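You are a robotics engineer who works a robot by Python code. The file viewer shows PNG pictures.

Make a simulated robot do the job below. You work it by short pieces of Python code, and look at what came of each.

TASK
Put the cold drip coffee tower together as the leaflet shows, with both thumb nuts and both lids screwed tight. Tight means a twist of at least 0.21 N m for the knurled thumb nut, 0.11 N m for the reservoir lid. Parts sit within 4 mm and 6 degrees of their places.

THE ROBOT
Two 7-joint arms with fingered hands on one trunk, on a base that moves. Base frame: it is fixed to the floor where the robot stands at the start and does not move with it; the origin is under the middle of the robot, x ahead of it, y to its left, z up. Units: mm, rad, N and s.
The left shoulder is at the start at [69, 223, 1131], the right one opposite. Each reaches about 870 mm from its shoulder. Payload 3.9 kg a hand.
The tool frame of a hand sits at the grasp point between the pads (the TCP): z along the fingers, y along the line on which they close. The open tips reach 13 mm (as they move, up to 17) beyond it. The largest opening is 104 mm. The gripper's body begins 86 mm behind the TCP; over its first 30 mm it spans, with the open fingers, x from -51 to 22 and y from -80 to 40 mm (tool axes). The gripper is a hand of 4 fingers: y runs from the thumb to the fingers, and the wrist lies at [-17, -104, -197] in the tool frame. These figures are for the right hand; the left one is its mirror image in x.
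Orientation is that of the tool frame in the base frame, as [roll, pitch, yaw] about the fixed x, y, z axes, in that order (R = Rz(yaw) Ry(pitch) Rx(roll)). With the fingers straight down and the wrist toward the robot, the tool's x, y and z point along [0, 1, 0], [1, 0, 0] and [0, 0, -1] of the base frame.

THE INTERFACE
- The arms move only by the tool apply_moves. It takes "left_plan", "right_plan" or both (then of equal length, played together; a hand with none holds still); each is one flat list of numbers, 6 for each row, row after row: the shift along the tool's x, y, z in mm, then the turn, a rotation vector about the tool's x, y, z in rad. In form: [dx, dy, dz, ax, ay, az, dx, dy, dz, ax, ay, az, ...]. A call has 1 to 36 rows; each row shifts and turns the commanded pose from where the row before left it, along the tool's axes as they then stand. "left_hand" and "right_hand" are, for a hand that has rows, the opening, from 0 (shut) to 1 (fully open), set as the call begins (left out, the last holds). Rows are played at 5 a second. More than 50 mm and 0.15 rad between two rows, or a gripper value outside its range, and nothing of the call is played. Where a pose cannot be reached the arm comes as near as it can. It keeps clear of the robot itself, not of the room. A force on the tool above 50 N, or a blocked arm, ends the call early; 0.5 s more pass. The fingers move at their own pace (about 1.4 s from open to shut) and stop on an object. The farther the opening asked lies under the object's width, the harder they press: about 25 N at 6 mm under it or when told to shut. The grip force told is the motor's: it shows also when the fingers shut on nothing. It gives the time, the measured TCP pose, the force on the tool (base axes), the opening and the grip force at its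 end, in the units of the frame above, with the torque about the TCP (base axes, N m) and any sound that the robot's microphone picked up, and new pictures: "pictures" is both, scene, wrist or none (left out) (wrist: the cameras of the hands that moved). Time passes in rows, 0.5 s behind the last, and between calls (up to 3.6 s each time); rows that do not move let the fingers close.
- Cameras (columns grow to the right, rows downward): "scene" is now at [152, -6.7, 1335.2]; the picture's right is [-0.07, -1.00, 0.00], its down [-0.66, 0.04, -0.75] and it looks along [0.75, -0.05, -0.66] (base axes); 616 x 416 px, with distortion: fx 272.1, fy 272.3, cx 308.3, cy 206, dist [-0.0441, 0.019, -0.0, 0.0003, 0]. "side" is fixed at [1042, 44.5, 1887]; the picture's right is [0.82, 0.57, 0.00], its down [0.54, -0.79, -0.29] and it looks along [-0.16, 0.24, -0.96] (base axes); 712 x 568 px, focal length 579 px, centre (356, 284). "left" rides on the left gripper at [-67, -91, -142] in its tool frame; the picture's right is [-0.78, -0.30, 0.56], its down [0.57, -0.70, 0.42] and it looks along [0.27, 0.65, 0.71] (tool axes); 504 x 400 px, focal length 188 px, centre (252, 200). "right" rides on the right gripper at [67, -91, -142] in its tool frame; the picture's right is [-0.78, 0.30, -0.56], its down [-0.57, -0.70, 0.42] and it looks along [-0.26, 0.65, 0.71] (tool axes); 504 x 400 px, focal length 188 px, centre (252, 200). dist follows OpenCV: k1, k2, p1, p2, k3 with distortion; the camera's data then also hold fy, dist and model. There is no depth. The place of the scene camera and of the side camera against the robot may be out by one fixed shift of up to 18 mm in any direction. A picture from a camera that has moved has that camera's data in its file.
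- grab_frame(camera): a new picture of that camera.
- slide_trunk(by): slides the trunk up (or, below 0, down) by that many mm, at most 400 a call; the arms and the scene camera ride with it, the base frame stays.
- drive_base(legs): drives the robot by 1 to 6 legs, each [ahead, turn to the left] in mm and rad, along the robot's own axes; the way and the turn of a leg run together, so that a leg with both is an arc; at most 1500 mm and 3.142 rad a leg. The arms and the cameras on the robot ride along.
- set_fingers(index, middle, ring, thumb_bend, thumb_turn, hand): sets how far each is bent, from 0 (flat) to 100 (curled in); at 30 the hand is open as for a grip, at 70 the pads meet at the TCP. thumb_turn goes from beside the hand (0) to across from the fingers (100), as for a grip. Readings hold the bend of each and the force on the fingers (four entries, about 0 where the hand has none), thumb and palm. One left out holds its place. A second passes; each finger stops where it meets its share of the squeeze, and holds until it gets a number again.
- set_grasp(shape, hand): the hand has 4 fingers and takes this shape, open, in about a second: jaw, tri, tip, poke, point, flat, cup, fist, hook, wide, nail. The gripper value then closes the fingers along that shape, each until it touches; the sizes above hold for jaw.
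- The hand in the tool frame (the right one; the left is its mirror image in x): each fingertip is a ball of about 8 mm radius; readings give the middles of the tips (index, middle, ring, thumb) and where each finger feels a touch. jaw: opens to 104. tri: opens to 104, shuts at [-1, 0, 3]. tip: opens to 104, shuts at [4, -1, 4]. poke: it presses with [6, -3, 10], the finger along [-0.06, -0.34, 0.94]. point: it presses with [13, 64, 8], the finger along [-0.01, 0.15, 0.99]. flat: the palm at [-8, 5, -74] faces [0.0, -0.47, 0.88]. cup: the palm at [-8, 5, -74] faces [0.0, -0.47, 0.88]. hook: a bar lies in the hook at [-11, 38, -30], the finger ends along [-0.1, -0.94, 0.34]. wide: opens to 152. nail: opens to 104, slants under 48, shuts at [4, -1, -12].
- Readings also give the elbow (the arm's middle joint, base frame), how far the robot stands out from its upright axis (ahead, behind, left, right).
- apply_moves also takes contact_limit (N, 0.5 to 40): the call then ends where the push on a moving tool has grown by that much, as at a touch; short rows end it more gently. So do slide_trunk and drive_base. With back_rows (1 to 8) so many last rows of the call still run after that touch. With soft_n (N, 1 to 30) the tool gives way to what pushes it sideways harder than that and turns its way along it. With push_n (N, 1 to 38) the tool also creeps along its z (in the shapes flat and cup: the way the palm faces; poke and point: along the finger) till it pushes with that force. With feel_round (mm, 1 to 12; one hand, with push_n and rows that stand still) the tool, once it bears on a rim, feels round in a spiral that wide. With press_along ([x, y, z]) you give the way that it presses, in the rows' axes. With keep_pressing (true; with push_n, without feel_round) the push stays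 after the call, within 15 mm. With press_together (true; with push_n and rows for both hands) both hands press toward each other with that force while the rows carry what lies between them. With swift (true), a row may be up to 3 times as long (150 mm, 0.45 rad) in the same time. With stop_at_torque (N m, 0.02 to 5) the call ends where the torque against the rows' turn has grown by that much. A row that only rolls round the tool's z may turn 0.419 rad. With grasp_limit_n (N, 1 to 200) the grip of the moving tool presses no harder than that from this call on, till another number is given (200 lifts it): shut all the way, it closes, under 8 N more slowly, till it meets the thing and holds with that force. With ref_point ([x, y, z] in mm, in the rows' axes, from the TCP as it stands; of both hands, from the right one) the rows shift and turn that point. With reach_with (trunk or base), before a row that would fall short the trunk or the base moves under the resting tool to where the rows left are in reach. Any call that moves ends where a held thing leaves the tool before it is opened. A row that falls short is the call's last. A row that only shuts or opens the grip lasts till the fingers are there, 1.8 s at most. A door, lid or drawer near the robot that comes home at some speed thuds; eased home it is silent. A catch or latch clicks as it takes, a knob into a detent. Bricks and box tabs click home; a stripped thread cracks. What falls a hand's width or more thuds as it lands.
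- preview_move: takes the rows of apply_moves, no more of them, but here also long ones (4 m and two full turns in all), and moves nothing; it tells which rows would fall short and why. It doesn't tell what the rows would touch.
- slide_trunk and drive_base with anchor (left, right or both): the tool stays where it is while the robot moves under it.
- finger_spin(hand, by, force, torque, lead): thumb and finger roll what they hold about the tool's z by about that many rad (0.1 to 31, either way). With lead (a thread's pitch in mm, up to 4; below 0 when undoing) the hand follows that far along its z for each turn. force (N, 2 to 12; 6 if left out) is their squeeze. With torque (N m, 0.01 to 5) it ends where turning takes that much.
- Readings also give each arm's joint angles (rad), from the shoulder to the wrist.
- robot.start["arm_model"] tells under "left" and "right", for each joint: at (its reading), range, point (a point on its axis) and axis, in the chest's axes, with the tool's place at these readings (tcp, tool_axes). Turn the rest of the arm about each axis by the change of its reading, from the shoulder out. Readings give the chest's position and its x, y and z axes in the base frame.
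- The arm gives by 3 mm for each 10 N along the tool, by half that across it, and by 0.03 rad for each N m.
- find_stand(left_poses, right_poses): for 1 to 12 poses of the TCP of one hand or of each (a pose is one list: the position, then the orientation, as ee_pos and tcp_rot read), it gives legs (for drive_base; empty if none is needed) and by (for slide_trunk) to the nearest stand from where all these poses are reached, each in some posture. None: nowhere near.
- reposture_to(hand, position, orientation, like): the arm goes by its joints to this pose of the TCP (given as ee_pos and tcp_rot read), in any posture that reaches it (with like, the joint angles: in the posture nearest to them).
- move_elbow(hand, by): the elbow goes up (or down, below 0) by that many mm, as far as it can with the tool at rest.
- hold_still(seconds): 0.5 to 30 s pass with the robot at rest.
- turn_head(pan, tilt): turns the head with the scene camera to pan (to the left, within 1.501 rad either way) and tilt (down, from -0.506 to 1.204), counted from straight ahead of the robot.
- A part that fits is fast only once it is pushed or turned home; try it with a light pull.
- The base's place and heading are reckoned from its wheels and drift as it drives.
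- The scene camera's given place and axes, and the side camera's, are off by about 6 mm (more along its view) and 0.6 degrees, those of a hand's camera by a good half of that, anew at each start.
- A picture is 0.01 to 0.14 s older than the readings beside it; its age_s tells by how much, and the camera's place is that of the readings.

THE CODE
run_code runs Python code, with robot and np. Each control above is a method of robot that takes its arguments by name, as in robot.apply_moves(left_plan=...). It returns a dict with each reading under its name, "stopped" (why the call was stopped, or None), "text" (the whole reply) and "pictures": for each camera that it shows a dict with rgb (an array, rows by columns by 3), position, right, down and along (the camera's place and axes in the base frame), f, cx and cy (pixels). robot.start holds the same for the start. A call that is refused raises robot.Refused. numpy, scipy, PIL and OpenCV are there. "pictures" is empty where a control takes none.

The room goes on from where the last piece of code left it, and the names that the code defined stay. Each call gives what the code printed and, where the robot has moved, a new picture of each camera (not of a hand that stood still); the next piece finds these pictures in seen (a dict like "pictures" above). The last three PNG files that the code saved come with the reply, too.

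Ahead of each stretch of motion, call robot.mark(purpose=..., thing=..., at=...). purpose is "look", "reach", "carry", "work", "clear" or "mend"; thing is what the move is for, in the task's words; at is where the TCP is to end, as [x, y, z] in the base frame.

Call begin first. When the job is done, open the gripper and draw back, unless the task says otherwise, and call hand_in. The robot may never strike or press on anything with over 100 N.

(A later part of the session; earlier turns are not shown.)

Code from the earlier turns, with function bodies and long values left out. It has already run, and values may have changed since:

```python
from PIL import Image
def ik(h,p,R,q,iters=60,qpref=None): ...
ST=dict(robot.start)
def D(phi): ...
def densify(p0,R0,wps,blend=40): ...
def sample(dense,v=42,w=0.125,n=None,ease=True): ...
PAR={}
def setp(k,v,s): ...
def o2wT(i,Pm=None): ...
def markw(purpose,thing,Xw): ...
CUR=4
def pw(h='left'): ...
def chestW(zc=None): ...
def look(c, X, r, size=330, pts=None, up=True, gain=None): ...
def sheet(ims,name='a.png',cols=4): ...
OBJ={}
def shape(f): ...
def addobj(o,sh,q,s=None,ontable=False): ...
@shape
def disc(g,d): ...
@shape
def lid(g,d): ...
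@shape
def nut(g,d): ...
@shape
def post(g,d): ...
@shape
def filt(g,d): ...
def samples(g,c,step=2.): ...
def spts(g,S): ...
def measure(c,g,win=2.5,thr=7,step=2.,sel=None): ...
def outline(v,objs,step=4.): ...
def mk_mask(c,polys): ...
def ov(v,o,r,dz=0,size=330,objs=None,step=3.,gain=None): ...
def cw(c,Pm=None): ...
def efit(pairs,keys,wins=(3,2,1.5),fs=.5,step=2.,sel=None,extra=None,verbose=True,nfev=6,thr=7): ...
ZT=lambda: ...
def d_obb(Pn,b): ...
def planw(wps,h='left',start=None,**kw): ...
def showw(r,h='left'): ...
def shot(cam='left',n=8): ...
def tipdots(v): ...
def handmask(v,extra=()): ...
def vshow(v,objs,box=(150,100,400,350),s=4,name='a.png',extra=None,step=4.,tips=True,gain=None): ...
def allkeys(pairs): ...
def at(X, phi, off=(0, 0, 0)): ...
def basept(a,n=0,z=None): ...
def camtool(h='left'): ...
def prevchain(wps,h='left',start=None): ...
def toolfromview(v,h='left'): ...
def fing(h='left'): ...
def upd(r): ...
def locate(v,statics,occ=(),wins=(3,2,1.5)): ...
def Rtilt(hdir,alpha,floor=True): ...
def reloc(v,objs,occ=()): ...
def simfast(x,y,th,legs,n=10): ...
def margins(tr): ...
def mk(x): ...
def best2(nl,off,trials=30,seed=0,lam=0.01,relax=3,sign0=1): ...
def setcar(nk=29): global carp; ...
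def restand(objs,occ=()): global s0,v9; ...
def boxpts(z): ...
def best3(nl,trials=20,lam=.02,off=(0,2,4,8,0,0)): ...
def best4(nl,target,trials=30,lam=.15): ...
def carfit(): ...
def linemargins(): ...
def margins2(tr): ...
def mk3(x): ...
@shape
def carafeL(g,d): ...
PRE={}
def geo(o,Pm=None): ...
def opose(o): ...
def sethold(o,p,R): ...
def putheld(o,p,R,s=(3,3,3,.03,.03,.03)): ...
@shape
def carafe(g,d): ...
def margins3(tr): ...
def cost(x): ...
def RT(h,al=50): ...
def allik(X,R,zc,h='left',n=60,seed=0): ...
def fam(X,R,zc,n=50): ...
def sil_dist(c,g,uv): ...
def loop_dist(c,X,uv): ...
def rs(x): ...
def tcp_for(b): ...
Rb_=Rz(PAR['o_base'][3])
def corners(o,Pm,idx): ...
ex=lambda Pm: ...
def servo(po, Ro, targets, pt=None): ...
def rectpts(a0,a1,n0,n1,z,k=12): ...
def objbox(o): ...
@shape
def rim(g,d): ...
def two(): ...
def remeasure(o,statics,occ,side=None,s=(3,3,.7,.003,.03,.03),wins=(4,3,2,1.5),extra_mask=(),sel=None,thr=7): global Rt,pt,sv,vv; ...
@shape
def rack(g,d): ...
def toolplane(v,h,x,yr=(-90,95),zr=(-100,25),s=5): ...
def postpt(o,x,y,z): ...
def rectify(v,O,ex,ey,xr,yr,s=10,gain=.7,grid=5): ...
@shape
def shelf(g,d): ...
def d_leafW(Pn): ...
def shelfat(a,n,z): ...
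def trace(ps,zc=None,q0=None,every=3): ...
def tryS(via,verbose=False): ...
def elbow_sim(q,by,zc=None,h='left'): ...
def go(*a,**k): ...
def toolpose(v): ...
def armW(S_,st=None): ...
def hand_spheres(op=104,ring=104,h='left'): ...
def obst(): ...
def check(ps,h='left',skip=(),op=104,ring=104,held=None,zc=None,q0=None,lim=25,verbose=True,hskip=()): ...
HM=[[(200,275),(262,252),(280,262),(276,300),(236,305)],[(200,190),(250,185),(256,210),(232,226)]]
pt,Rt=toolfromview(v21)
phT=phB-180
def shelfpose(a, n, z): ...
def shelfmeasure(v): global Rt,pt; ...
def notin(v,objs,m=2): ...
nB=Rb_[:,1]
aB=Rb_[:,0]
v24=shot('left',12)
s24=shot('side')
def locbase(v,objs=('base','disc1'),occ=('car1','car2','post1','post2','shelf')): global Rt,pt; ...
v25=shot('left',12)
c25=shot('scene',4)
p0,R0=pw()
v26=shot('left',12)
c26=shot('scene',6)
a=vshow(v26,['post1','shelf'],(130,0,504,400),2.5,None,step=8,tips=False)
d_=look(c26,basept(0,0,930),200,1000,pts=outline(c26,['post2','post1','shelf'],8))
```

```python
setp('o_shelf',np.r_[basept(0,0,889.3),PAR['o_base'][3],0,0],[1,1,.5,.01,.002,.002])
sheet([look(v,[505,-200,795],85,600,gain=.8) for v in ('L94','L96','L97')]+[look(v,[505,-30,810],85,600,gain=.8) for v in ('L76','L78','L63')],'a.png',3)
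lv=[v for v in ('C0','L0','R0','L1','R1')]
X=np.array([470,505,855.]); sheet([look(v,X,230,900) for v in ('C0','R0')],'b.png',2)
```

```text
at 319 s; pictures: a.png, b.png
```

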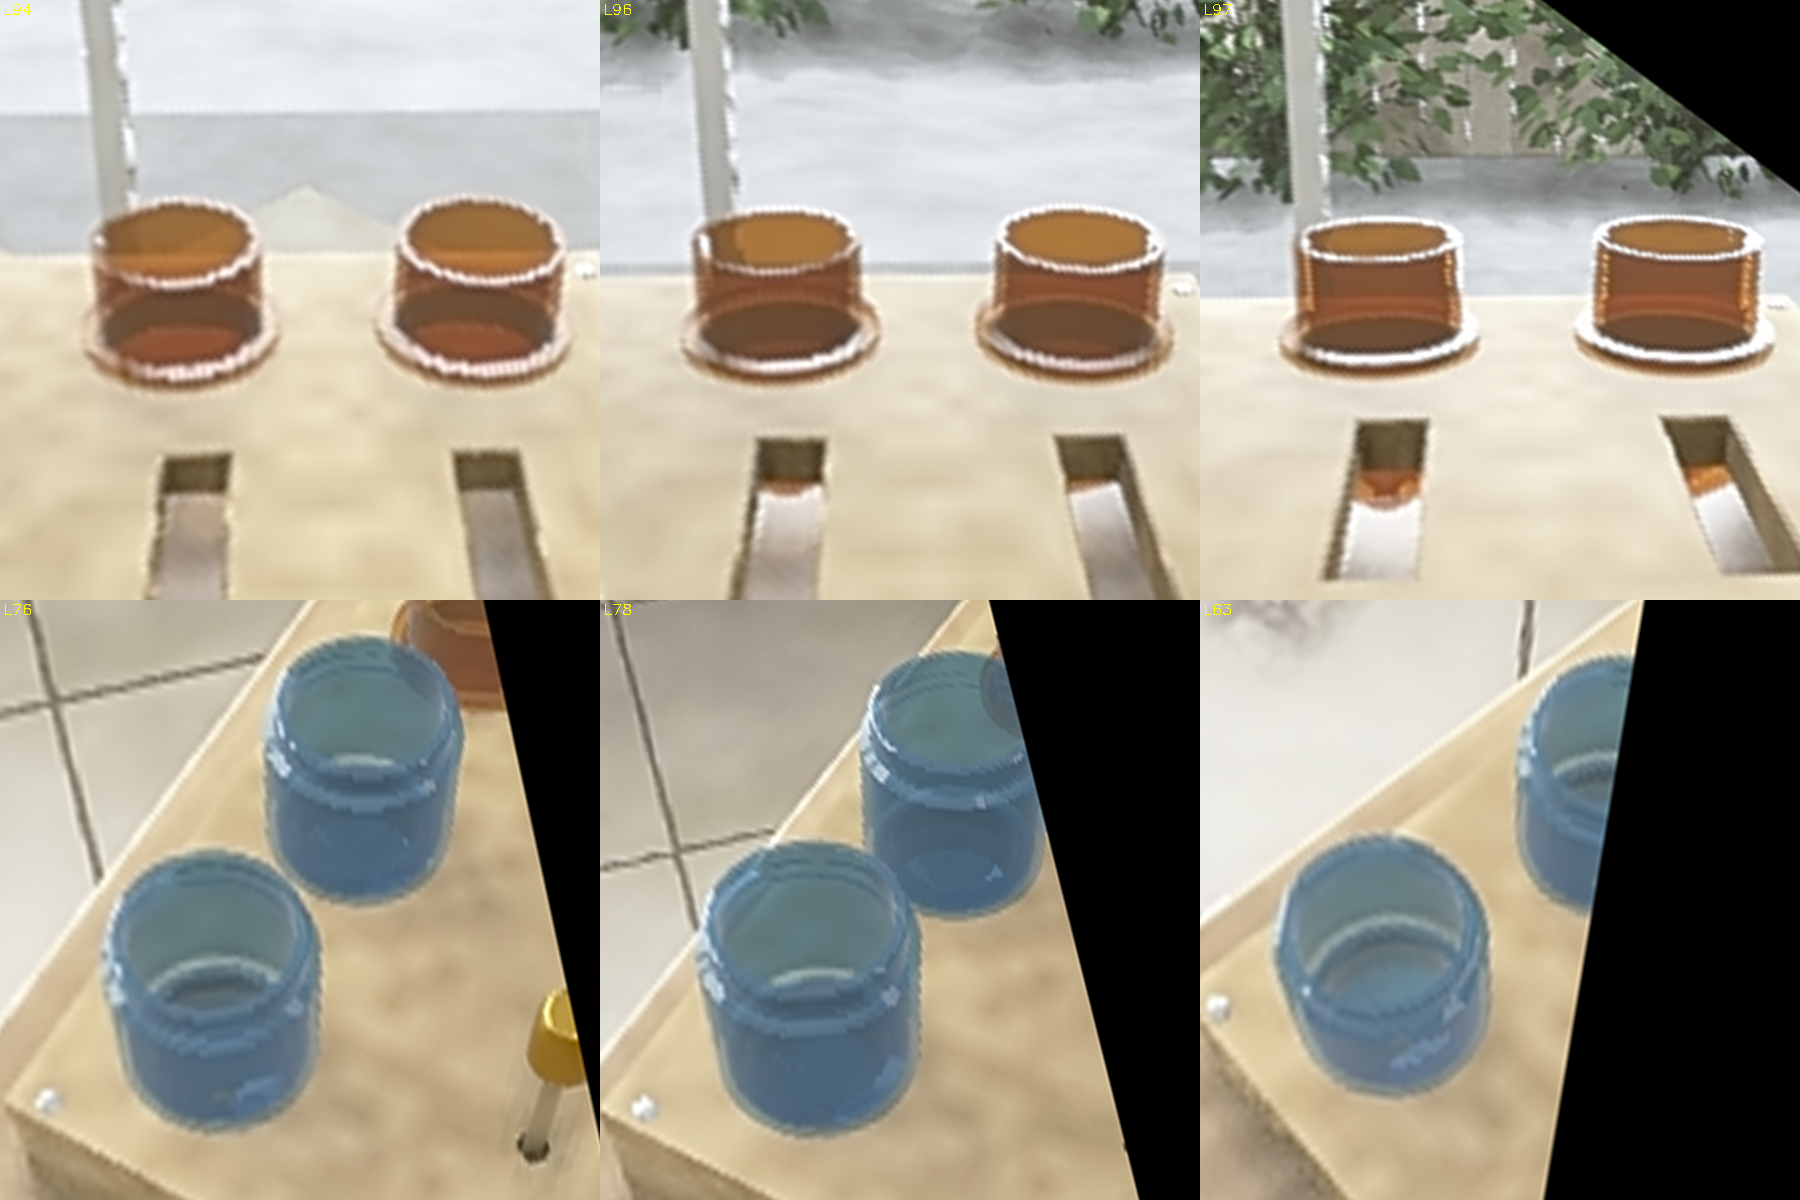

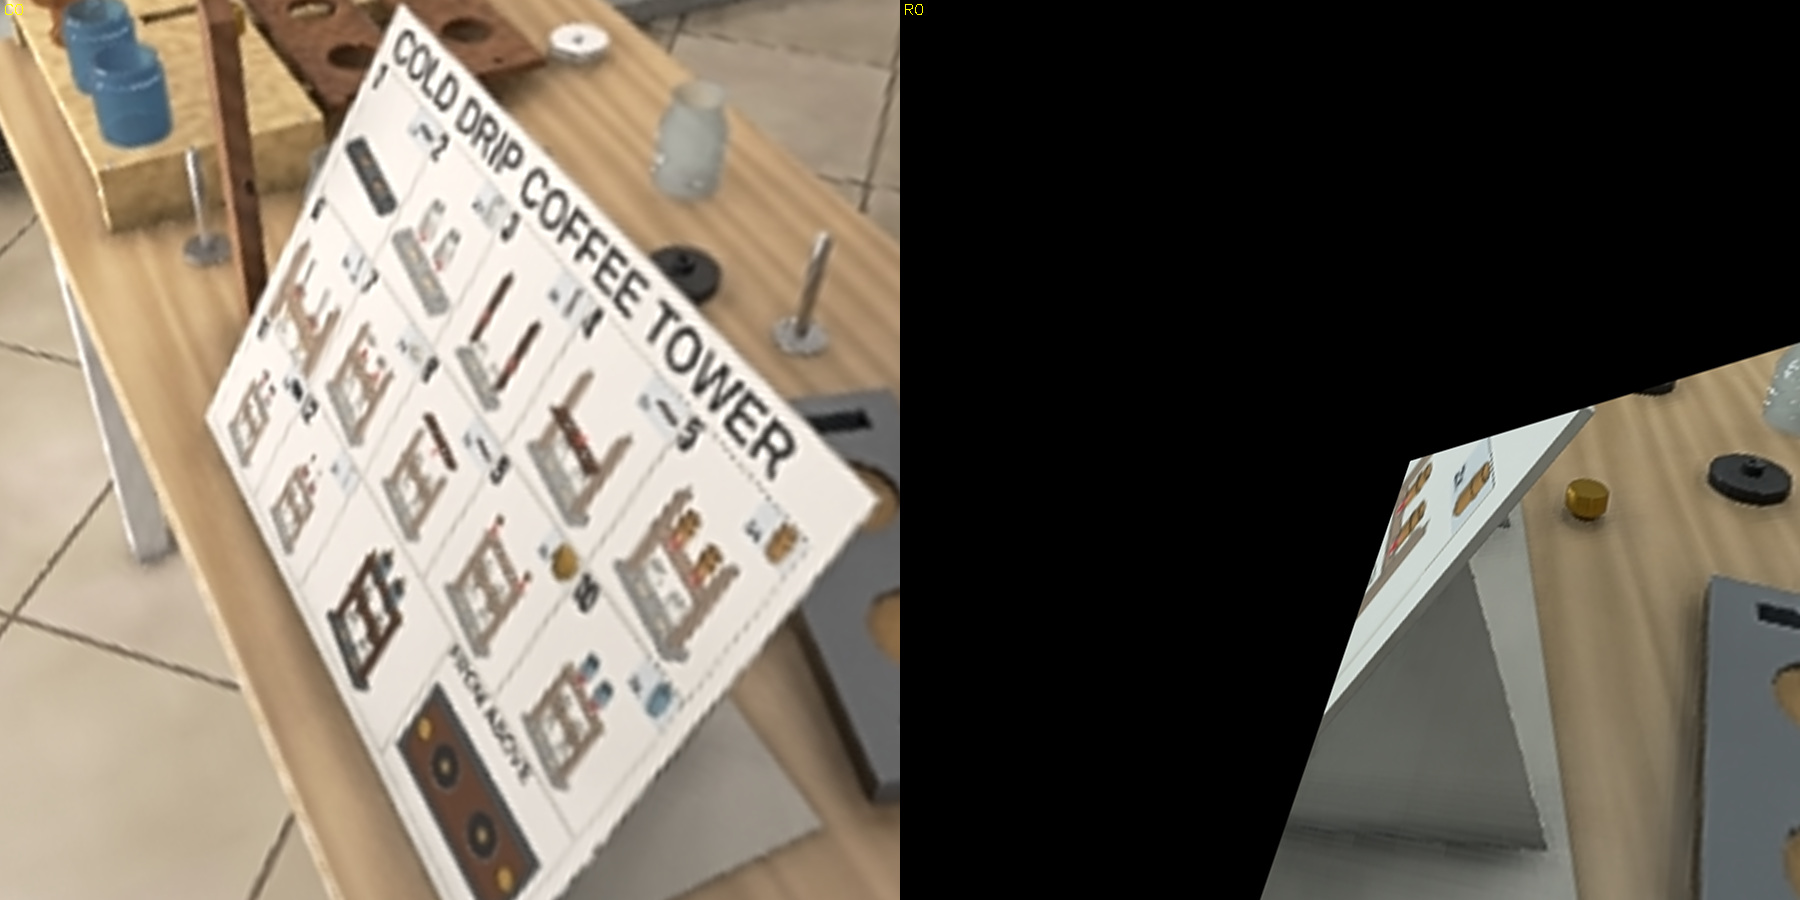

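```python
@shape
def cup(g,d): r,H,rf,tf=d; t=g.circ(r,H); g.part(t,g.circ(r,tf)); g.part(g.circ(rf,tf),g.circ(rf,0))
@shape
def res(g,d): r,H,rn,Hn=d; g.part(g.circ(r-1.5,H+2),g.circ(r,H),g.circ(r,1),g.circ(r-1,0)); g.part(g.circ(rn,H),g.circ(rn,Hn))
@shape
def needle(g,d): r,H,rs,L=d; g.part(g.circ(r-1,0),g.circ(r,-1),g.circ(r,-H)); g.part(g.circ(rs,-H),g.circ(rs,-H-L))
zr=PAR['o_rack'][2]
setp('d_cup',[23.5,33,28,3],[2,5,2,1]); setp('d_res',[28,58,25,71],[2,6,2,6]); setp('d_needle',[7.5,20,2.3,50],[2,4,1,.01])
addobj('cup1','cup',[507,-156,zr],[8,8,2]); addobj('cup2','cup',[505,-243,zr],[8,8,2]); addobj('res1','res',[505,13,zr],[8,8,2]); addobj('res2','res',[504,-71,zr],[8,8,2])
addobj('nd1','needle',[413,-4,858],[8,8,8]); addobj('nd2','needle',[413,-73,858],[8,8,8])
pc=[(v,o) for v in('L94','L96','L97','L99','S68','R4','R5') for o in('cup1','cup2')]
print(efit(pc,['o_cup1','o_cup2','d_cup'],wins=(4,3,2,1.5),fs=.4))
pr=[(v,o) for v in('L76','L78','S68','R4','R5','R3','L0') for o in('res1','res2')][:-1]
print(efit(pr,['o_res1','o_res2','d_res'],wins=(4,3,2,1.5),fs=.4))
pn=[(v,o) for v in('S68','R4','R5','R3','L0') for o in('nd1','nd2')]+[('L101','nd2'),('L103','nd2'),('L76','nd1')]
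print(efit(pn,['o_nd1','o_nd2','d_needle'],wins=(4,3,2,1.5),fs=.4))
sheet([look(v,[505,-200,795],85,450,pts=outline(v,['cup1','cup2'],3)) for v in ('L94','L97','S68')]+[look(v,[490,-30,810],105,450,pts=outline(v,['res1','res2','nd1','nd2'],3)) for v in ('L76','L78','S68','L0','L103')],'a.png',4)
```

```text
o_cup1 [ 511.477 -164.94   780.321]
  o_cup2 [ 511.966 -250.997  780.157]
  d_cup [23.54 30.2  28.47  0.09]
{('L94', 'cup1'): (49, 0.38), ('L94', 'cup2'): (52, 0.29), ('L96', 'cup1'): (53, 0.15), ('L96', 'cup2'): (61, 0.19), ('L97', 'cup1'): (62, 0.13), ('L97', 'cup2'): (72, 0.19), ('L99', 'cup1'): (47, 0.18), ('L99', 'cup2'): (50, 0.28), ('S68', 'cup1'): (43, 0.35), ('S68', 'cup2'): (44, 0.3), ('R4', 'cup1'): (29, 0.1), ('R4', 'cup2'): (29, 0.13), ('R5', 'cup1'): (30, 0.15), ('R5', 'cup2'): (30, 0.13)}
  o_res1 [511.193   7.213 778.919]
  o_res2 [511.605 -78.919 778.642]
  d_res [28.8  50.96 25.29 62.16]
{('L76', 'res1'): (66, 0.16), ('L76', 'res2'): (81, 0.13), ('L78', 'res1'): (90, 0.27), ('L78', 'res2'): (79, 0.23), ('S68', 'res1'): (48, 0.24), ('S68', 'res2'): (49, 0.24), ('R4', 'res1'): (35, 0.17), ('R4', 'res2'): (29, 0.14), ('R5', 'res1'): (42, 0.21), ('R5', 'res2'): (37, 0.2), ('R3', 'res1'): (29, 0.16), ('R3', 'res2'): (29, 0.17), ('L0', 'res1'): (33, 0.41)}
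  o_nd1 [415.704  -8.771 854.414]
  o_nd2 [418.296 -75.19  853.776]
  d_needle [ 6.83 18.38  0.01 50.  ]
{('S68', 'nd1'): (21, 0.56), ('S68', 'nd2'): (21, 0.39), ('R4', 'nd1'): (16, 0.62), ('R4', 'nd2'): (14, 0.42), ('R5', 'nd1'): (20, 0.46), ('R5', 'nd2'): (18, 0.46), ('R3', 'nd1'): (14, 0.43), ('R3', 'nd2'): (13, 0.71), ('L0', 'nd1'): (28, 0.22), ('L0', 'nd2'): (28, 0.19), ('L101', 'nd2'): (79, 0.23), ('L103', 'nd2'): (83, 0.52), ('L76', 'nd1'): (17, 0.33)}
at 319 s; pictures: a.png
```

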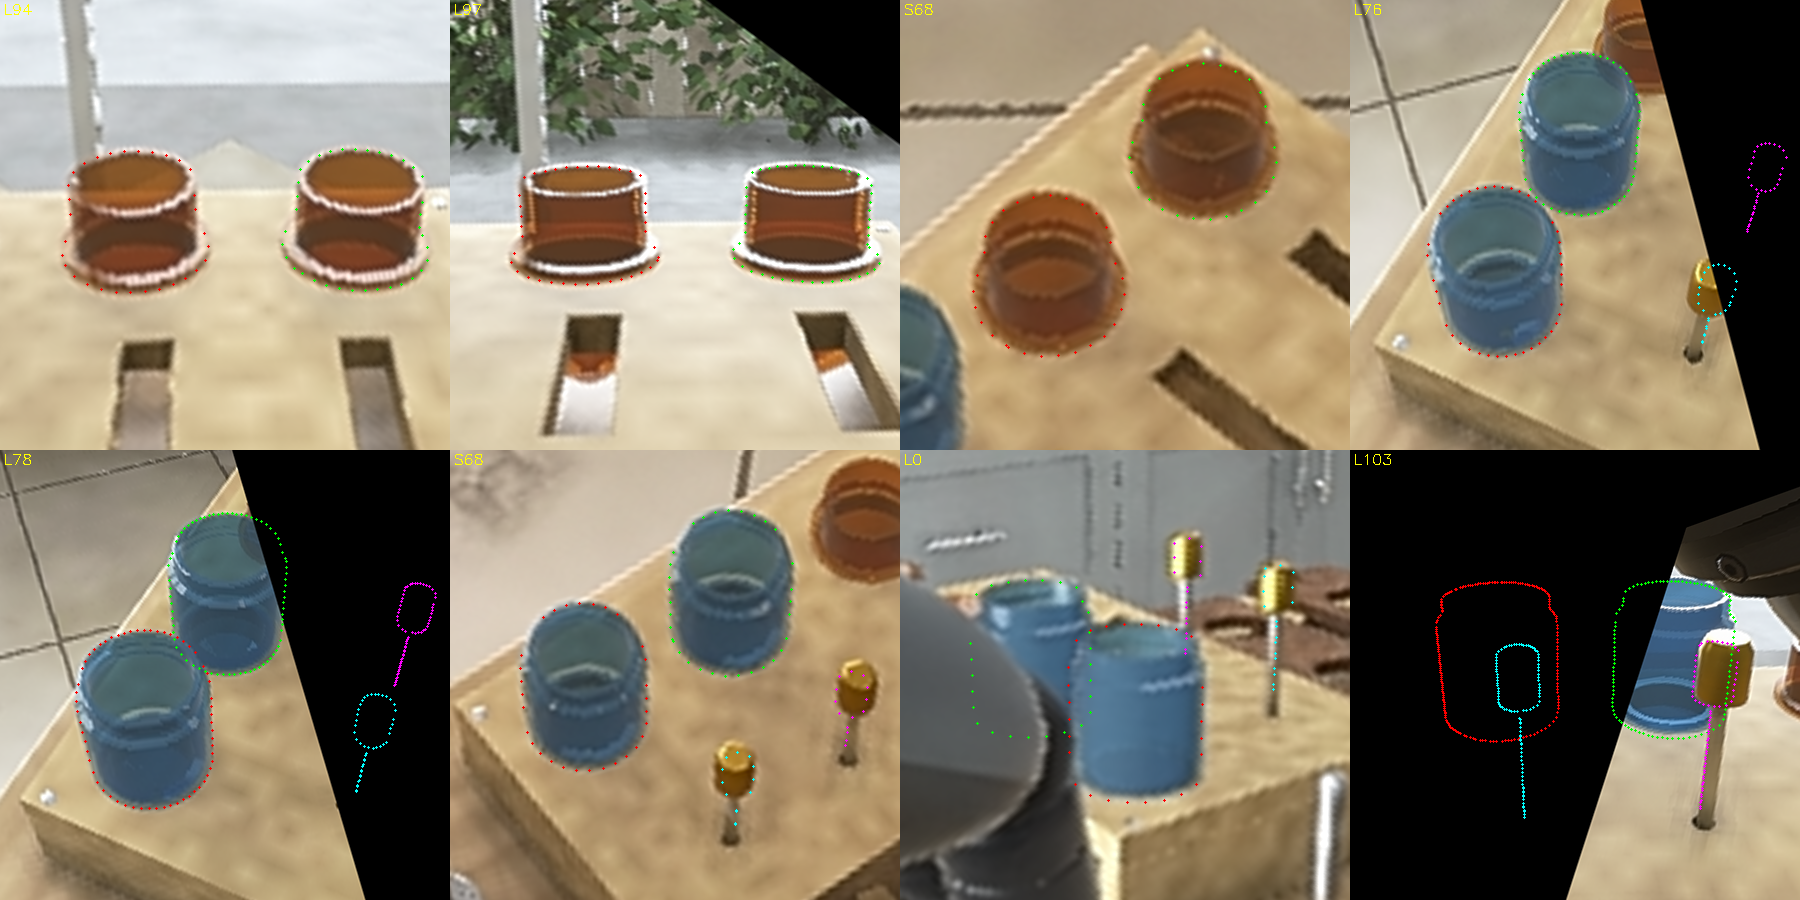

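```python
PAR['d_cup'][3]=3; PAR['d_cup'][1]=31; PAR['d_needle'][:]=[8,21,2.3,52]; PAR['o_nd1'][:]=[415,-6,856]; PAR['o_nd2'][:]=[417,-78,856]
heldcup=(np.array([[0,0,5.],[0,0,20],[0,0,40],[0,0,55]]),np.array([24,28.5,23,15]))
p0,R0=pw(); zg=801.5
def outpath(p0,R0): return [(p0+[0,0,125],R0,30)]
for ph,dz in ((-45,0),(-45,40),(-60,40),(-60,0)):
    g=np.r_[PAR['o_cup1'][:2],zg]; up=np.array([0,0,dz])
    w1=[(p0+[0,0,95],R0,35),(basept(-60,-80,1045),phT+15,60),(np.array([370,150,1030.]),-65,100),(g+[0,0,70+dz],ph,30),(g+up,ph)]
    print(ph,dz); rows,ps=planw(w1,v=42); q=check(ps,op=75,ring=-30,skip=('cup1','shelf'),lim=25); prevchain(w1)
    for zc in (1340,1400,1450):
        st=(g+[0,0,zc-1340+dz],D(ph))
        w2=[(st[0]+[0,0,max(0,100-(zc-1340+dz))+10],ph,40),(np.array([400,150,1050.]),ph+10,100),(basept(-114,-78,1045),-20,50),(basept(30,-15,1035),-20,30),(basept(52,0,985),-20,10),(basept(52,0,910),-20)]
        rows,ps=planw(w2,start=st,v=32); print('   zc',zc,end=' '); check(ps,op=47,ring=-30,held=heldcup,skip=('cup1',),hskip=('shelf','rack'),lim=20,zc=zc,q0=q)
```

```text
-45 0
rows 26 ikfail [] q [ 0.88 -0.08 -1.51  0.79  0.54 -0.5   0.7 ] min|q6| 0.50 elbow [ 251.  165. 1151.] near {('hand', 'cup2'): (4, 25), ('hand', 'res2'): (10, 25), ('hand', 'rack'): (9, 25)}
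preview: every row is in reach (of 15)
   zc 1340 rows 36 ikfail [15, 16, 17, 18, 19, 20] q [ 1.07  1.8  -2.47  1.52  0.8   0.69  0.57] min|q6| 0.00 elbow [  58.  522. 1398.] near {('hand', 'cup2'): (19, 0), ('hand', 'res2'): (18, 0), ('held', 'post1'): (17, 26), ('hand', 'post2'): (10, 34), ('hand', 'post2_stud'): (9, 35), ('hand', 'shelf'): (10, 35)}
   zc 1400 rows 34 ikfail [20, 21, 22, 23, 24, 25] q [ 0.93  1.56 -2.5   1.39  1.11  0.78  0.41] min|q6| 0.00 elbow [ 104.  522. 1410.] near {('held', 'post1'): (17, 24), ('hand', 'post2'): (10, 32), ('hand', 'post2_stud'): (9, 33), ('hand', 'shelf'): (10, 33)}
   zc 1450 rows 33 ikfail [] q [-0.33  1.1  -0.35  0.87 -0.55  0.78  1.22] min|q6| 0.00 elbow [ -29.  487. 1313.] near {('held', 'post1'): (17, 23), ('hand', 'post2'): (10, 31), ('hand', 'post2_stud'): (9, 32), ('hand', 'shelf'): (10, 32)}
-45 40
rows 26 ikfail [] q [ 0.92  0.03 -1.5   1.02  0.53 -0.62  0.75] min|q6| 0.51 elbow [ 268.  194. 1162.] near {('hand', 'res2'): (17, 25), ('hand', 'cup2'): (25, 25)}
preview: every row is in reach (of 15)
   zc 1340 rows 35 ikfail [13, 14, 15, 16, 17, 18, 19] q [ 1.03  1.81 -2.43  1.52  0.79  0.68  0.57] min|q6| 0.00 elbow [  56.  522. 1397.] near {('held', 'post1'): (17, 25), ('hand', 'post2'): (10, 33), ('hand', 'post2_stud'): (9, 34), ('hand', 'shelf'): (10, 34)}
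   zc 1400 rows 33 ikfail [19, 20, 21, 22, 23, 24] q [ 0.93  1.56 -2.5   1.39  1.11  0.78  0.41] min|q6| 0.00 elbow [ 104.  522. 1410.] near {('held', 'post1'): (17, 23), ('hand', 'post2'): (10, 31), ('hand', 'post2_stud'): (9, 32), ('hand', 'shelf'): (10, 32)}
   zc 1450 rows 32 ikfail [] q [-0.33  1.09 -0.32  0.87 -0.59  0.79  1.23] min|q6| 0.01 elbow [ -30.  485. 1311.] near {('held', 'post1'): (16, 22), ('hand', 'post2'): (10, 30), ('hand', 'post2_stud'): (9, 31), ('hand', 'shelf'): (10, 31)}
-60 40
rows 26 ikfail [] q [ 1.01  0.04 -1.54  1.    0.91 -0.51  0.3 ] min|q6| 0.51 elbow [ 283.  192. 1181.] near {('hand', 'res2'): (10, 25), ('hand', 'cup2'): (22, 25)}
preview: every row is in reach (of 15)
   zc 1340 rows 35 ikfail [14, 15, 16, 17, 18, 19, 20, 21] q [ 0.42  1.84 -1.76  1.52  0.68  0.65  0.65] min|q6| 0.00 elbow [  36.  524. 1390.] near {('held', 'post1'): (17, 25), ('hand', 'post2'): (10, 33), ('hand', 'post2_stud'): (9, 34), ('hand', 'shelf'): (10, 34)}
   zc 1400 rows 33 ikfail [24] q [ 0.93  1.56 -2.5   1.39  1.11  0.78  0.41] min|q6| 0.00 elbow [ 104.  522. 1410.] near {('held', 'post1'): (17, 23), ('hand', 'post2'): (10, 31), ('hand', 'post2_stud'): (9, 32), ('hand', 'shelf'): (10, 32)}
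   zc 1450 rows 32 ikfail [] q [-0.3   1.2  -0.55  0.93 -0.29  0.72  1.12] min|q6| 0.00 elbow [ -21.  498. 1332.] near {('held', 'post1'): (16, 22), ('hand', 'post2'): (10, 30), ('hand', 'post2_stud'): (9, 31), ('hand', 'shelf'): (10, 31)}
-60 0
rows 26 ikfail [] q [ 0.97 -0.08 -1.57  0.76  1.03 -0.42  0.16] min|q6| 0.42 elbow [ 266.  160. 1170.] near {('hand', 'cup2'): (-2, 25), ('hand', 'res2'): (2, 25), ('hand', 'rack'): (9, 25)}
preview: every row is in reach (of 15)
   zc 1340 rows 36 ikfail [15, 16, 17, 18, 19, 20, 21, 22] q [ 0.42  1.84 -1.76  1.52  0.68  0.65  0.65] min|q6| 0.01 elbow [  36.  524. 1390.] near {('hand', 'cup2'): (16, 0), ('hand', 'res2'): (12, 0), ('held', 'post1'): (17, 26), ('hand', 'post2'): (10, 34), ('hand', 'post2_stud'): (9, 35), ('hand', 'shelf'): (10, 35)}
   zc 1400 rows 34 ikfail [24, 25] q [ 0.93  1.56 -2.5   1.39  1.11  0.78  0.41] min|q6| 0.00 elbow [ 104.  522. 1410.] near {('held', 'post1'): (17, 24), ('hand', 'post2'): (10, 32), ('hand', 'post2_stud'): (9, 33), ('hand', 'shelf'): (10, 33)}
   zc 1450 rows 33 ikfail [] q [-0.3   1.2  -0.55  0.93 -0.29  0.72  1.12] min|q6| 0.01 elbow [ -21.  498. 1332.] near {('held', 'post1'): (17, 23), ('hand', 'post2'): (10, 31), ('hand', 'post2_stud'): (9, 32), ('hand', 'shelf'): (10, 32)}
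at 319 s; pictures: scene, side
```

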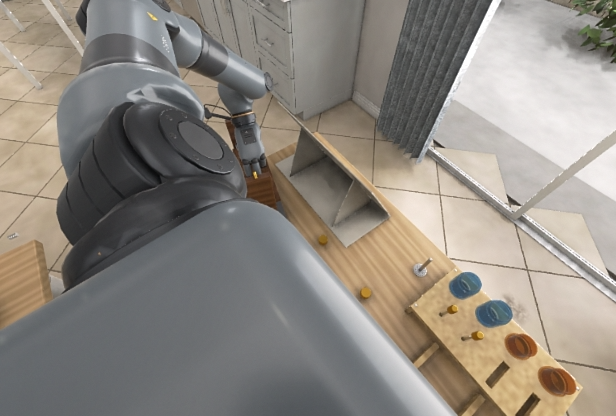

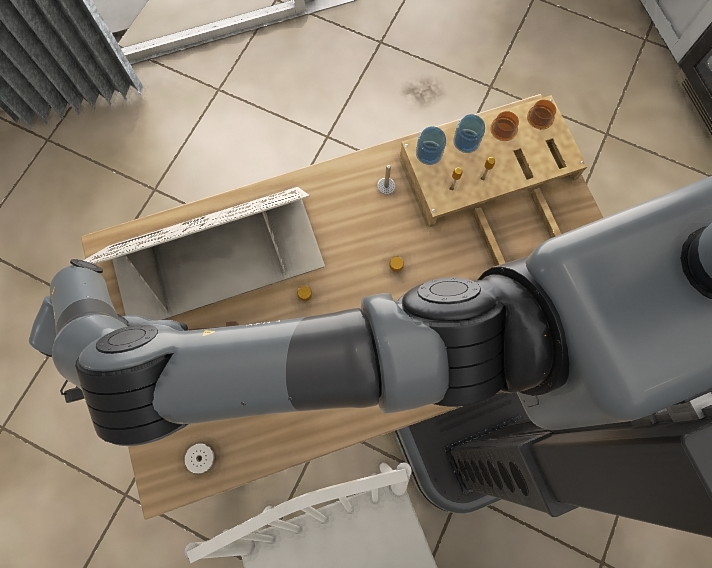

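```python
def simq(ps,q0,zc):
    cp,cR=chestW(zc); q=np.array(q0,float); Q=[]; bad=0
    for p,R in ps:
        q,e=ik('left',cR.T@(p-cp),cR.T@R,q,12); Q.append(q); bad+=e>3e-3
    return np.array(Q),bad
g=np.r_[PAR['o_cup1'][:2],zg]; res_=[]
for ph in (-35,-15):
    w1=[(p0+[0,0,95],R0,35),(basept(-60,-80,1045),phT+15,60),(np.array([370,150,1030.]),-65,100),(g+[0,0,110],ph,30),(g+[0,0,40],ph)]
    rows,ps=planw(w1,v=42); qa=simq(ps,ST['left_joint angles'],1340)[0][-1]; print(ph,qa.round(2))
    for zc in (1420,1480):
        st=(g+[0,0,zc-1300],D(ph))
        for x1 in (380,480,560):
          for f1 in (-20,15,45,75):
            for x2,f2 in ((330,-10),(330,30),(420,-10),(420,30)):
                w2=[(np.array([x1,80,1050.]),f1,120),(np.array([x2,330,1065.]),f2,100),(basept(-80,-70,1050),-15,50),(basept(30,-15,1035),-20,30),(basept(52,0,985),-20,10),(basept(52,0,910),-20)]
                ps=sample(densify(*st,w2,40),v=45,w=0.18,ease=False); Q,bad=simq(ps,qa,zc)
                res_.append((round(np.abs(Q[:,5]).min(),2),bad,len(ps),ph,zc,x1,f1,x2,f2,Q[-1].round(1).tolist()))
for x in sorted(res_,key=lambda x:-x[0])[:12]: print(x)
```

```text
-35 [ 0.89  0.   -1.48  1.01  0.37 -0.71  0.99]
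-15 [ 0.87 -0.09 -1.49  0.93  0.23 -0.92  1.37]
(np.float64(0.43), np.int64(6), 24, -15, 1420, 380, 75, 330, 30, [-0.5, 1.1, 0.1, 1.3, 2.0, -0.8, -1.3])
(np.float64(0.42), np.int64(6), 25, -35, 1420, 380, 75, 330, 30, [-0.5, 1.1, 0.1, 1.3, 2.0, -0.8, -1.3])
(np.float64(0.41), np.int64(5), 26, -35, 1420, 380, 75, 420, 30, [-0.5, 1.1, 0.1, 1.3, 2.0, -0.8, -1.3])
(np.float64(0.4), np.int64(8), 24, -15, 1420, 480, 75, 330, 30, [-0.4, 1.1, -0.2, 1.0, -0.7, 0.8, 1.3])
(np.float64(0.4), np.int64(6), 25, -15, 1420, 560, 75, 330, 30, [-0.4, 1.1, -0.2, 1.0, -0.7, 0.8, 1.3])
(np.float64(0.39), np.int64(6), 26, -35, 1420, 480, 75, 330, 30, [-0.4, 1.1, -0.2, 1.0, -0.7, 0.8, 1.3])
(np.float64(0.39), np.int64(3), 24, -35, 1420, 560, 45, 330, 30, [-0.4, 1.1, -0.2, 1.0, -0.6, 0.8, 1.3])
(np.float64(0.39), np.int64(6), 24, -15, 1420, 380, 75, 420, 30, [-0.5, 1.1, 0.1, 1.3, 2.0, -0.8, -1.3])
(np.float64(0.38), np.int64(4), 24, -35, 1420, 480, 45, 330, 30, [-0.4, 1.1, -0.2, 1.0, -0.7, 0.8, 1.3])
(np.float64(0.38), np.int64(6), 27, -35, 1420, 560, 75, 330, 30, [-0.4, 1.1, -0.2, 1.0, -0.7, 0.8, 1.3])
(np.float64(0.33), np.int64(8), 26, -35, 1420, 380, 75, 330, -10, [-0.5, 1.1, 0.1, 1.3, 2.0, -0.8, -1.3])
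(np.float64(0.33), np.int64(3), 26, -35, 1420, 560, 75, 420, 30, [-0.4, 1.1, -0.2, 1.0, -0.6, 0.8, 1.3])
at 319 s; pictures: none, as the robot has not moved
```

```python
res_=[]
for ph in (-35,):
    w1=[(p0+[0,0,95],R0,35),(basept(-60,-80,1045),phT+15,60),(np.array([370,150,1030.]),-65,100),(g+[0,0,110],ph,30),(g+[0,0,40],ph)]
    rows,ps=planw(w1,v=42); qa=simq(ps,ST['left_joint angles'],1340)[0][-1]
    for zc in (1420,1450,1480):
        st=(g+[0,0,zc-1300],D(ph))
        for x1 in (380,460):
          for f1 in (-30,-10,10):
            for x2,f2 in ((300,-20),(300,0),(360,-20),(360,0)):
                w2=[(np.array([x1,80,1030.]),f1,120),(np.array([x2,330,1050.]),f2,100),(basept(-100,-75,1040),-18,50),(basept(30,-15,1030),-20,30),(basept(52,0,985),-20,10),(basept(52,0,910),-20)]
                ps=sample(densify(*st,w2,40),v=32,w=0.12,ease=False); Q,bad=simq(ps,qa,zc)
                res_.append((round(float(np.abs(np.diff(Q,axis=0)).max()),2),int(bad),len(ps),ph,zc,x1,f1,x2,f2,Q[-1].round(1).tolist()))
for x in sorted(res_,key=lambda x:x[0])[:14]: print(x)
```

```text
(0.3, 0, 30, -35, 1480, 460, -30, 360, -20, [-0.2, 1.0, -0.4, 0.7, -0.5, 0.8, 1.1])
(0.31, 0, 31, -35, 1480, 380, -30, 360, -20, [-0.2, 1.0, -0.4, 0.7, -0.6, 0.8, 1.2])
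(0.31, 0, 30, -35, 1480, 460, -10, 360, -20, [-0.2, 1.0, -0.4, 0.7, -0.5, 0.8, 1.1])
(0.31, 0, 30, -35, 1480, 460, 10, 360, -20, [-0.2, 1.0, -0.4, 0.7, -0.5, 0.8, 1.1])
(0.33, 0, 31, -35, 1480, 380, -10, 360, -20, [-0.2, 1.0, -0.3, 0.7, -0.6, 0.8, 1.2])
(0.33, 0, 31, -35, 1480, 460, -30, 300, -20, [-0.2, 0.9, -0.2, 0.7, -0.8, 0.9, 1.2])
(0.34, 0, 31, -35, 1480, 380, 10, 360, -20, [-0.2, 1.0, -0.3, 0.7, -0.6, 0.8, 1.2])
(0.36, 0, 31, -35, 1480, 460, -10, 300, -20, [-0.2, 0.9, -0.1, 0.7, -0.9, 0.9, 1.2])
(0.38, 0, 31, -35, 1450, 460, 10, 360, -20, [-0.3, 1.1, -0.3, 0.9, -0.7, 0.8, 1.3])
(0.38, 0, 31, -35, 1480, 460, 10, 300, -20, [-0.2, 0.9, -0.1, 0.7, -0.9, 0.9, 1.2])
(0.4, 0, 31, -35, 1450, 460, -10, 360, -20, [-0.3, 1.1, -0.3, 0.9, -0.7, 0.8, 1.3])
(0.41, 0, 31, -35, 1450, 460, -30, 360, -20, [-0.3, 1.1, -0.3, 0.9, -0.7, 0.8, 1.3])
(0.43, 0, 31, -35, 1450, 380, -30, 360, -20, [-0.3, 1.0, -0.2, 0.8, -0.7, 0.8, 1.3])
(0.44, 0, 31, -35, 1450, 380, -10, 360, -20, [-0.3, 1.0, -0.2, 0.8, -0.7, 0.8, 1.3])
at 319 s; pictures: none, as the robot has not moved
```

```python
_dobb=d_obb
def d_obb(Pn,b):
    if len(b)==4:
        c,h_,_,_=b; d=np.asarray(Pn)-c; a=np.hypot(d[:,0],d[:,1])-h_[0]; z=np.abs(d[:,2])-h_[2]
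        return np.hypot(np.maximum(a,0),np.maximum(z,0))+np.minimum(np.maximum(a,z),0)
    return _dobb(Pn,b)
_obst=obst
def obst():
    B=_obst()
    for o in OBJ:
        if OBJ[o] in('cup','res','needle','carafe','disc','lid','nut','filt') and o not in PRE: B[o]=tuple(B[o])+('cyl',)
    return B
for ph in (-45,-35,-25): check([(g,D(ph))],op=66,ring=-30,skip=('cup1','rack'),lim=40,zc=1300,q0=qa)
p0,R0=pw(); phC=-32
w1=[(p0+[0,0,100],R0,30),(basept(-50,-75,1050),phT+12,55),(np.array([370,150,1030.]),-65,100),(g+[-15,15,150],phC,30),(g+[0,0,110],phC)]
markw('clear','shelf',p0+[0,0,100])
q=go(w1,head=2,chk=dict(op=72,ring=-30,skip=('shelf',),lim=30),dry=True)
r=upd(robot.apply_moves(left_plan=[0.]*6,left_hand=0.66)); showw(r); fing()
markw('reach','amber cup',g)
r=go(w1,start=(p0,R0)); r=upd(robot.slide_trunk(by=-45)); showw(r)
v27=shot('left',12); s27=shot('side'); handmask(v27)
vshow(v27,['cup1','cup2','rack','res2'],(150,100,504,400),4,'a.png',step=4)
```

```text
rows 1 ikfail [] q [ 0.94  0.03 -1.52  1.02  0.54 -0.61  0.78] min|q6| 0.61 elbow [ 271.  194. 1126.] near {('hand', 'cup2'): (13, 0), ('hand', 'res2'): (20, 0)}
rows 1 ikfail [] q [ 0.89  0.   -1.48  1.01  0.37 -0.71  0.99] min|q6| 0.71 elbow [ 261.  188. 1115.] near {('hand', 'cup2'): (21, 0), ('hand', 'res2'): (24, 0)}
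rows 1 ikfail [] q [ 0.85 -0.05 -1.45  0.98  0.25 -0.82  1.16] min|q6| 0.82 elbow [ 251.  177. 1108.] near {('hand', 'cup2'): (30, 0), ('hand', 'res2'): (20, 0)}
rows 25 ikfail [] q [ 0.98  0.11 -1.44  1.27  0.42 -0.91  1.05] min|q6| 0.51 elbow [ 284.  214. 1178.] near {('hand', 'post2_stud'): (27, 0)}
t 320.0 l p [229.  592.2 888.4] phi -105.0 tilt [0. 0.] F [0.5 0.1 0.2] T [-0.03 -0.02  0.01] w 67.8 gf 0.1 elb [ 105.  520. 1343.] q [ 0.7   1.59 -1.59  1.26  2.56 -1.25 -2.55] zc 1340.0
  tips [[-10.6, 41.2, 3.5], [11.4, 41.9, 5.0], [30.5, -7.1, -56.0], [0.4, -43.3, 2.6]] touch None ff [0.1, 0.1, 0.1, 0.0, 0.1, 0.0] bend [43.0, 44.0, 96.0, 44.0, 99.0]
t 326.0 l p [ 512.8 -166.   915.1] phi -31.6 tilt [ 0.  -0.1] F [-0.6 -0.4  0. ] T [0.01 0.02 0.04] w 68.9 gf 0.0 elb [ 282.  214. 1175.] q [ 0.96  0.12 -1.41  1.29  0.41 -0.93  1.04] zc 1338.4
t 327.2 l p [ 512.2 -163.9  871.4] phi -31.6 tilt [ 0.  -0.1] F [ 0.1 -0.1 -0.4] T [ 0.    0.   -0.02] w 68.9 gf 0.1 elb [ 282.  214. 1134.] q [ 0.97  0.12 -1.43  1.28  0.41 -0.92  1.05] zc 1296.1
at 327 s; pictures: scene, right, left, side, a.png
```

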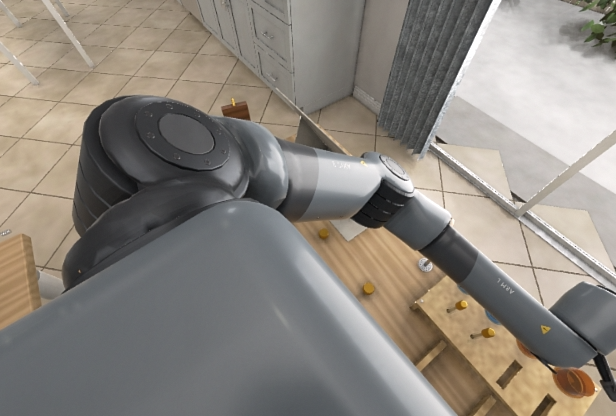

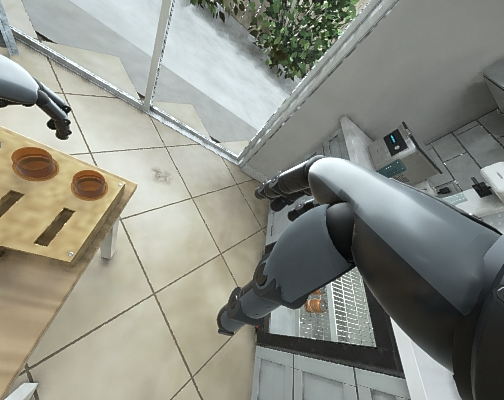

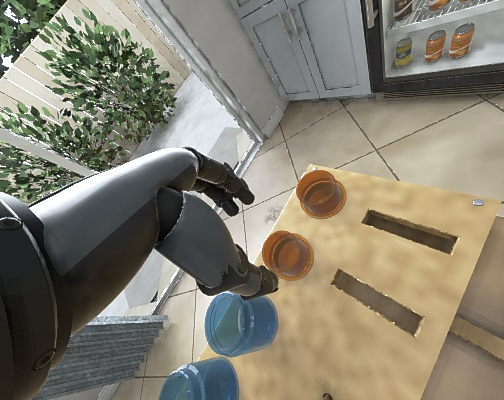

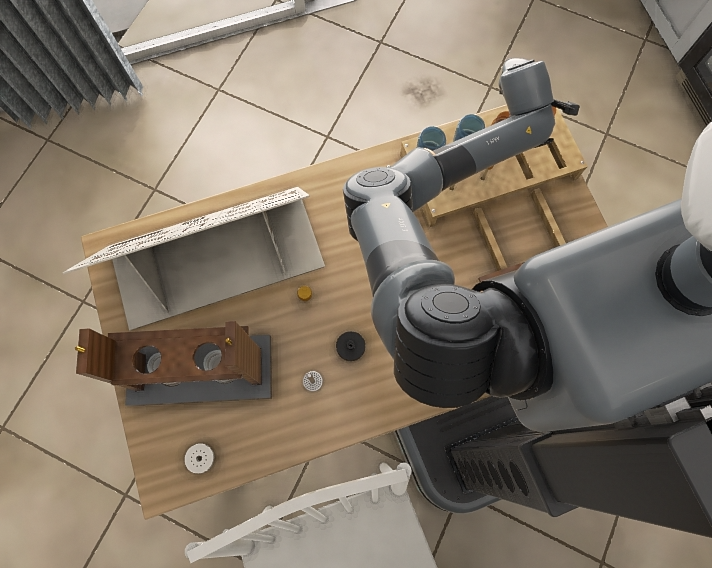

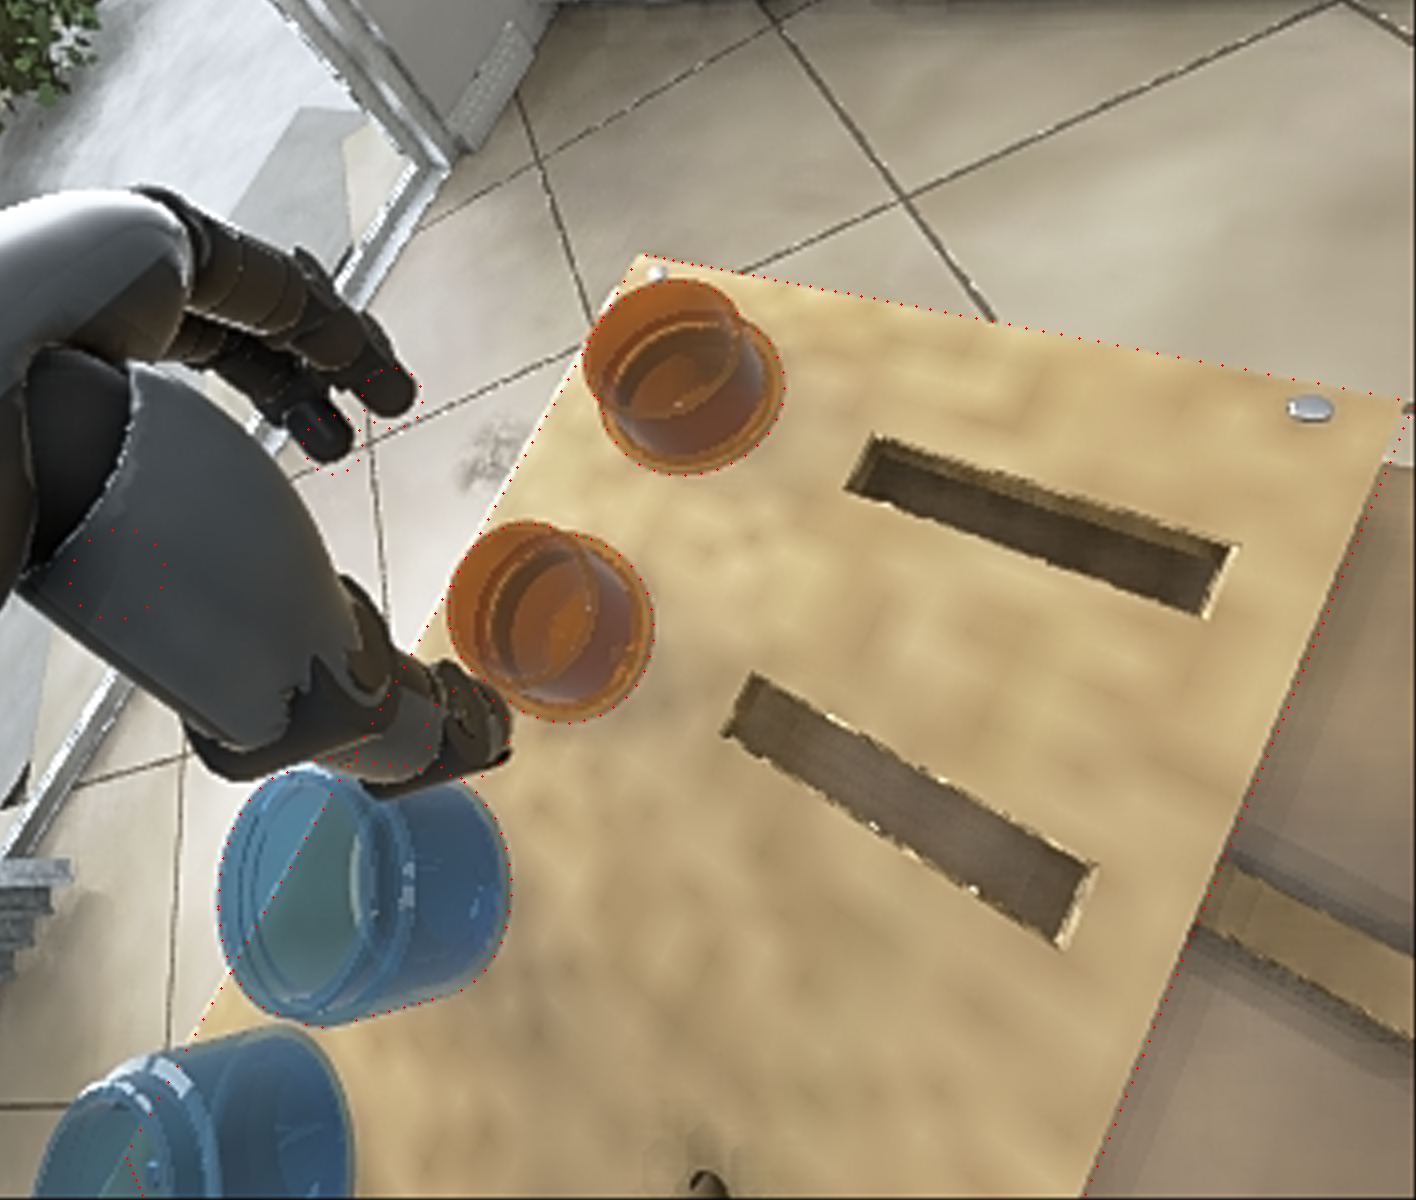

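```python
def pickfit(v,objs,extra_pairs=(),dims=(),occ=()):
    global pt,Rt
    setp('v_'+v,np.zeros(6),[1.2,1.2,1.2,.003,.003,.003])
    st=efit([(v,o) for o in objs]+list(extra_pairs),['v_'+v]+list(dims),wins=(2.5,1.5,1.2),fs=.4,verbose=True); pt,Rt=toolfromview(v); print({k[1]:x for k,x in st.items() if k[0]==v},'view-reading',(pt-pw()[0]).round(1)); return pt-pw()[0]
e=pickfit(v27,['cup1','cup2','res2','res1'],pc+pr,['o_cup1','o_cup2','d_cup','o_res1','o_res2','d_res'])
qc=PAR['o_cup1']; gC=at(np.r_[qc[:2],qc[2]+PAR['d_cup'][1]-9.5],phC,(0.3,-0.8,0))-e; print(gC)
markw('reach','amber cup',gC)
r=go([(gC+[0,0,35],phC,15),(gC,phC)],v=22,hand=0.62)
r=upd(robot.apply_moves(left_plan=[0.]*12,left_hand=0.36,grasp_limit_n=9)); showw(r); fing()
```

```text
o_cup1 [ 511.762 -165.164  780.436]
  o_cup2 [ 512.083 -250.955  780.346]
  d_cup [23.71 30.04 28.94  3.67]
  o_res1 [511.433   7.042 778.528]
  o_res2 [511.722 -79.104 778.35 ]
  d_res [28.9  50.72 25.4  62.11]
{'cup1': (65, 0.16), 'cup2': (75, 0.19), 'res2': (81, 0.1), 'res1': (60, 0.14)} view-reading [ 1.7 -0.9 -1.8]
[ 510.63  -164.95   802.798]
t 328.6 l p [ 510.1 -166.1  801.7] phi -32.1 tilt [-0.1 -0.2] F [ 0.6  0.6 -0.2] T [-0.01  0.    0.  ] w 64.0 gf 0.1 elb [ 260.  189. 1109.] q [ 0.89  0.01 -1.48  1.04  0.34 -0.75  1.06] zc 1296.3
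t 330.5 l p [ 510.2 -165.8  801.4] phi -32.0 tilt [-0.1 -0.2] F [-0.6 -0.6 -0.8] T [-0.01 -0.04  0.02] w 41.6 gf 8.8 elb [ 260.  189. 1109.] q [ 0.89  0.01 -1.48  1.03  0.34 -0.75  1.06] zc 1296.3
  tips [[-9.1, 28.6, 4.7], [11.2, 28.5, 4.0], [30.6, -7.1, -61.1], [0.3, -28.9, 2.3]] touch [[-7.7, 22.6, 3.9], [10.0, 23.4, 4.1], None, [1.5, -23.4, 3.2]] ff [4.4, 3.9, 0.0, 0.1, 8.5, 0.1] bend [55.0, 54.0, 100.0, 53.0, 100.0]
at 330 s; pictures: scene, left, side
```

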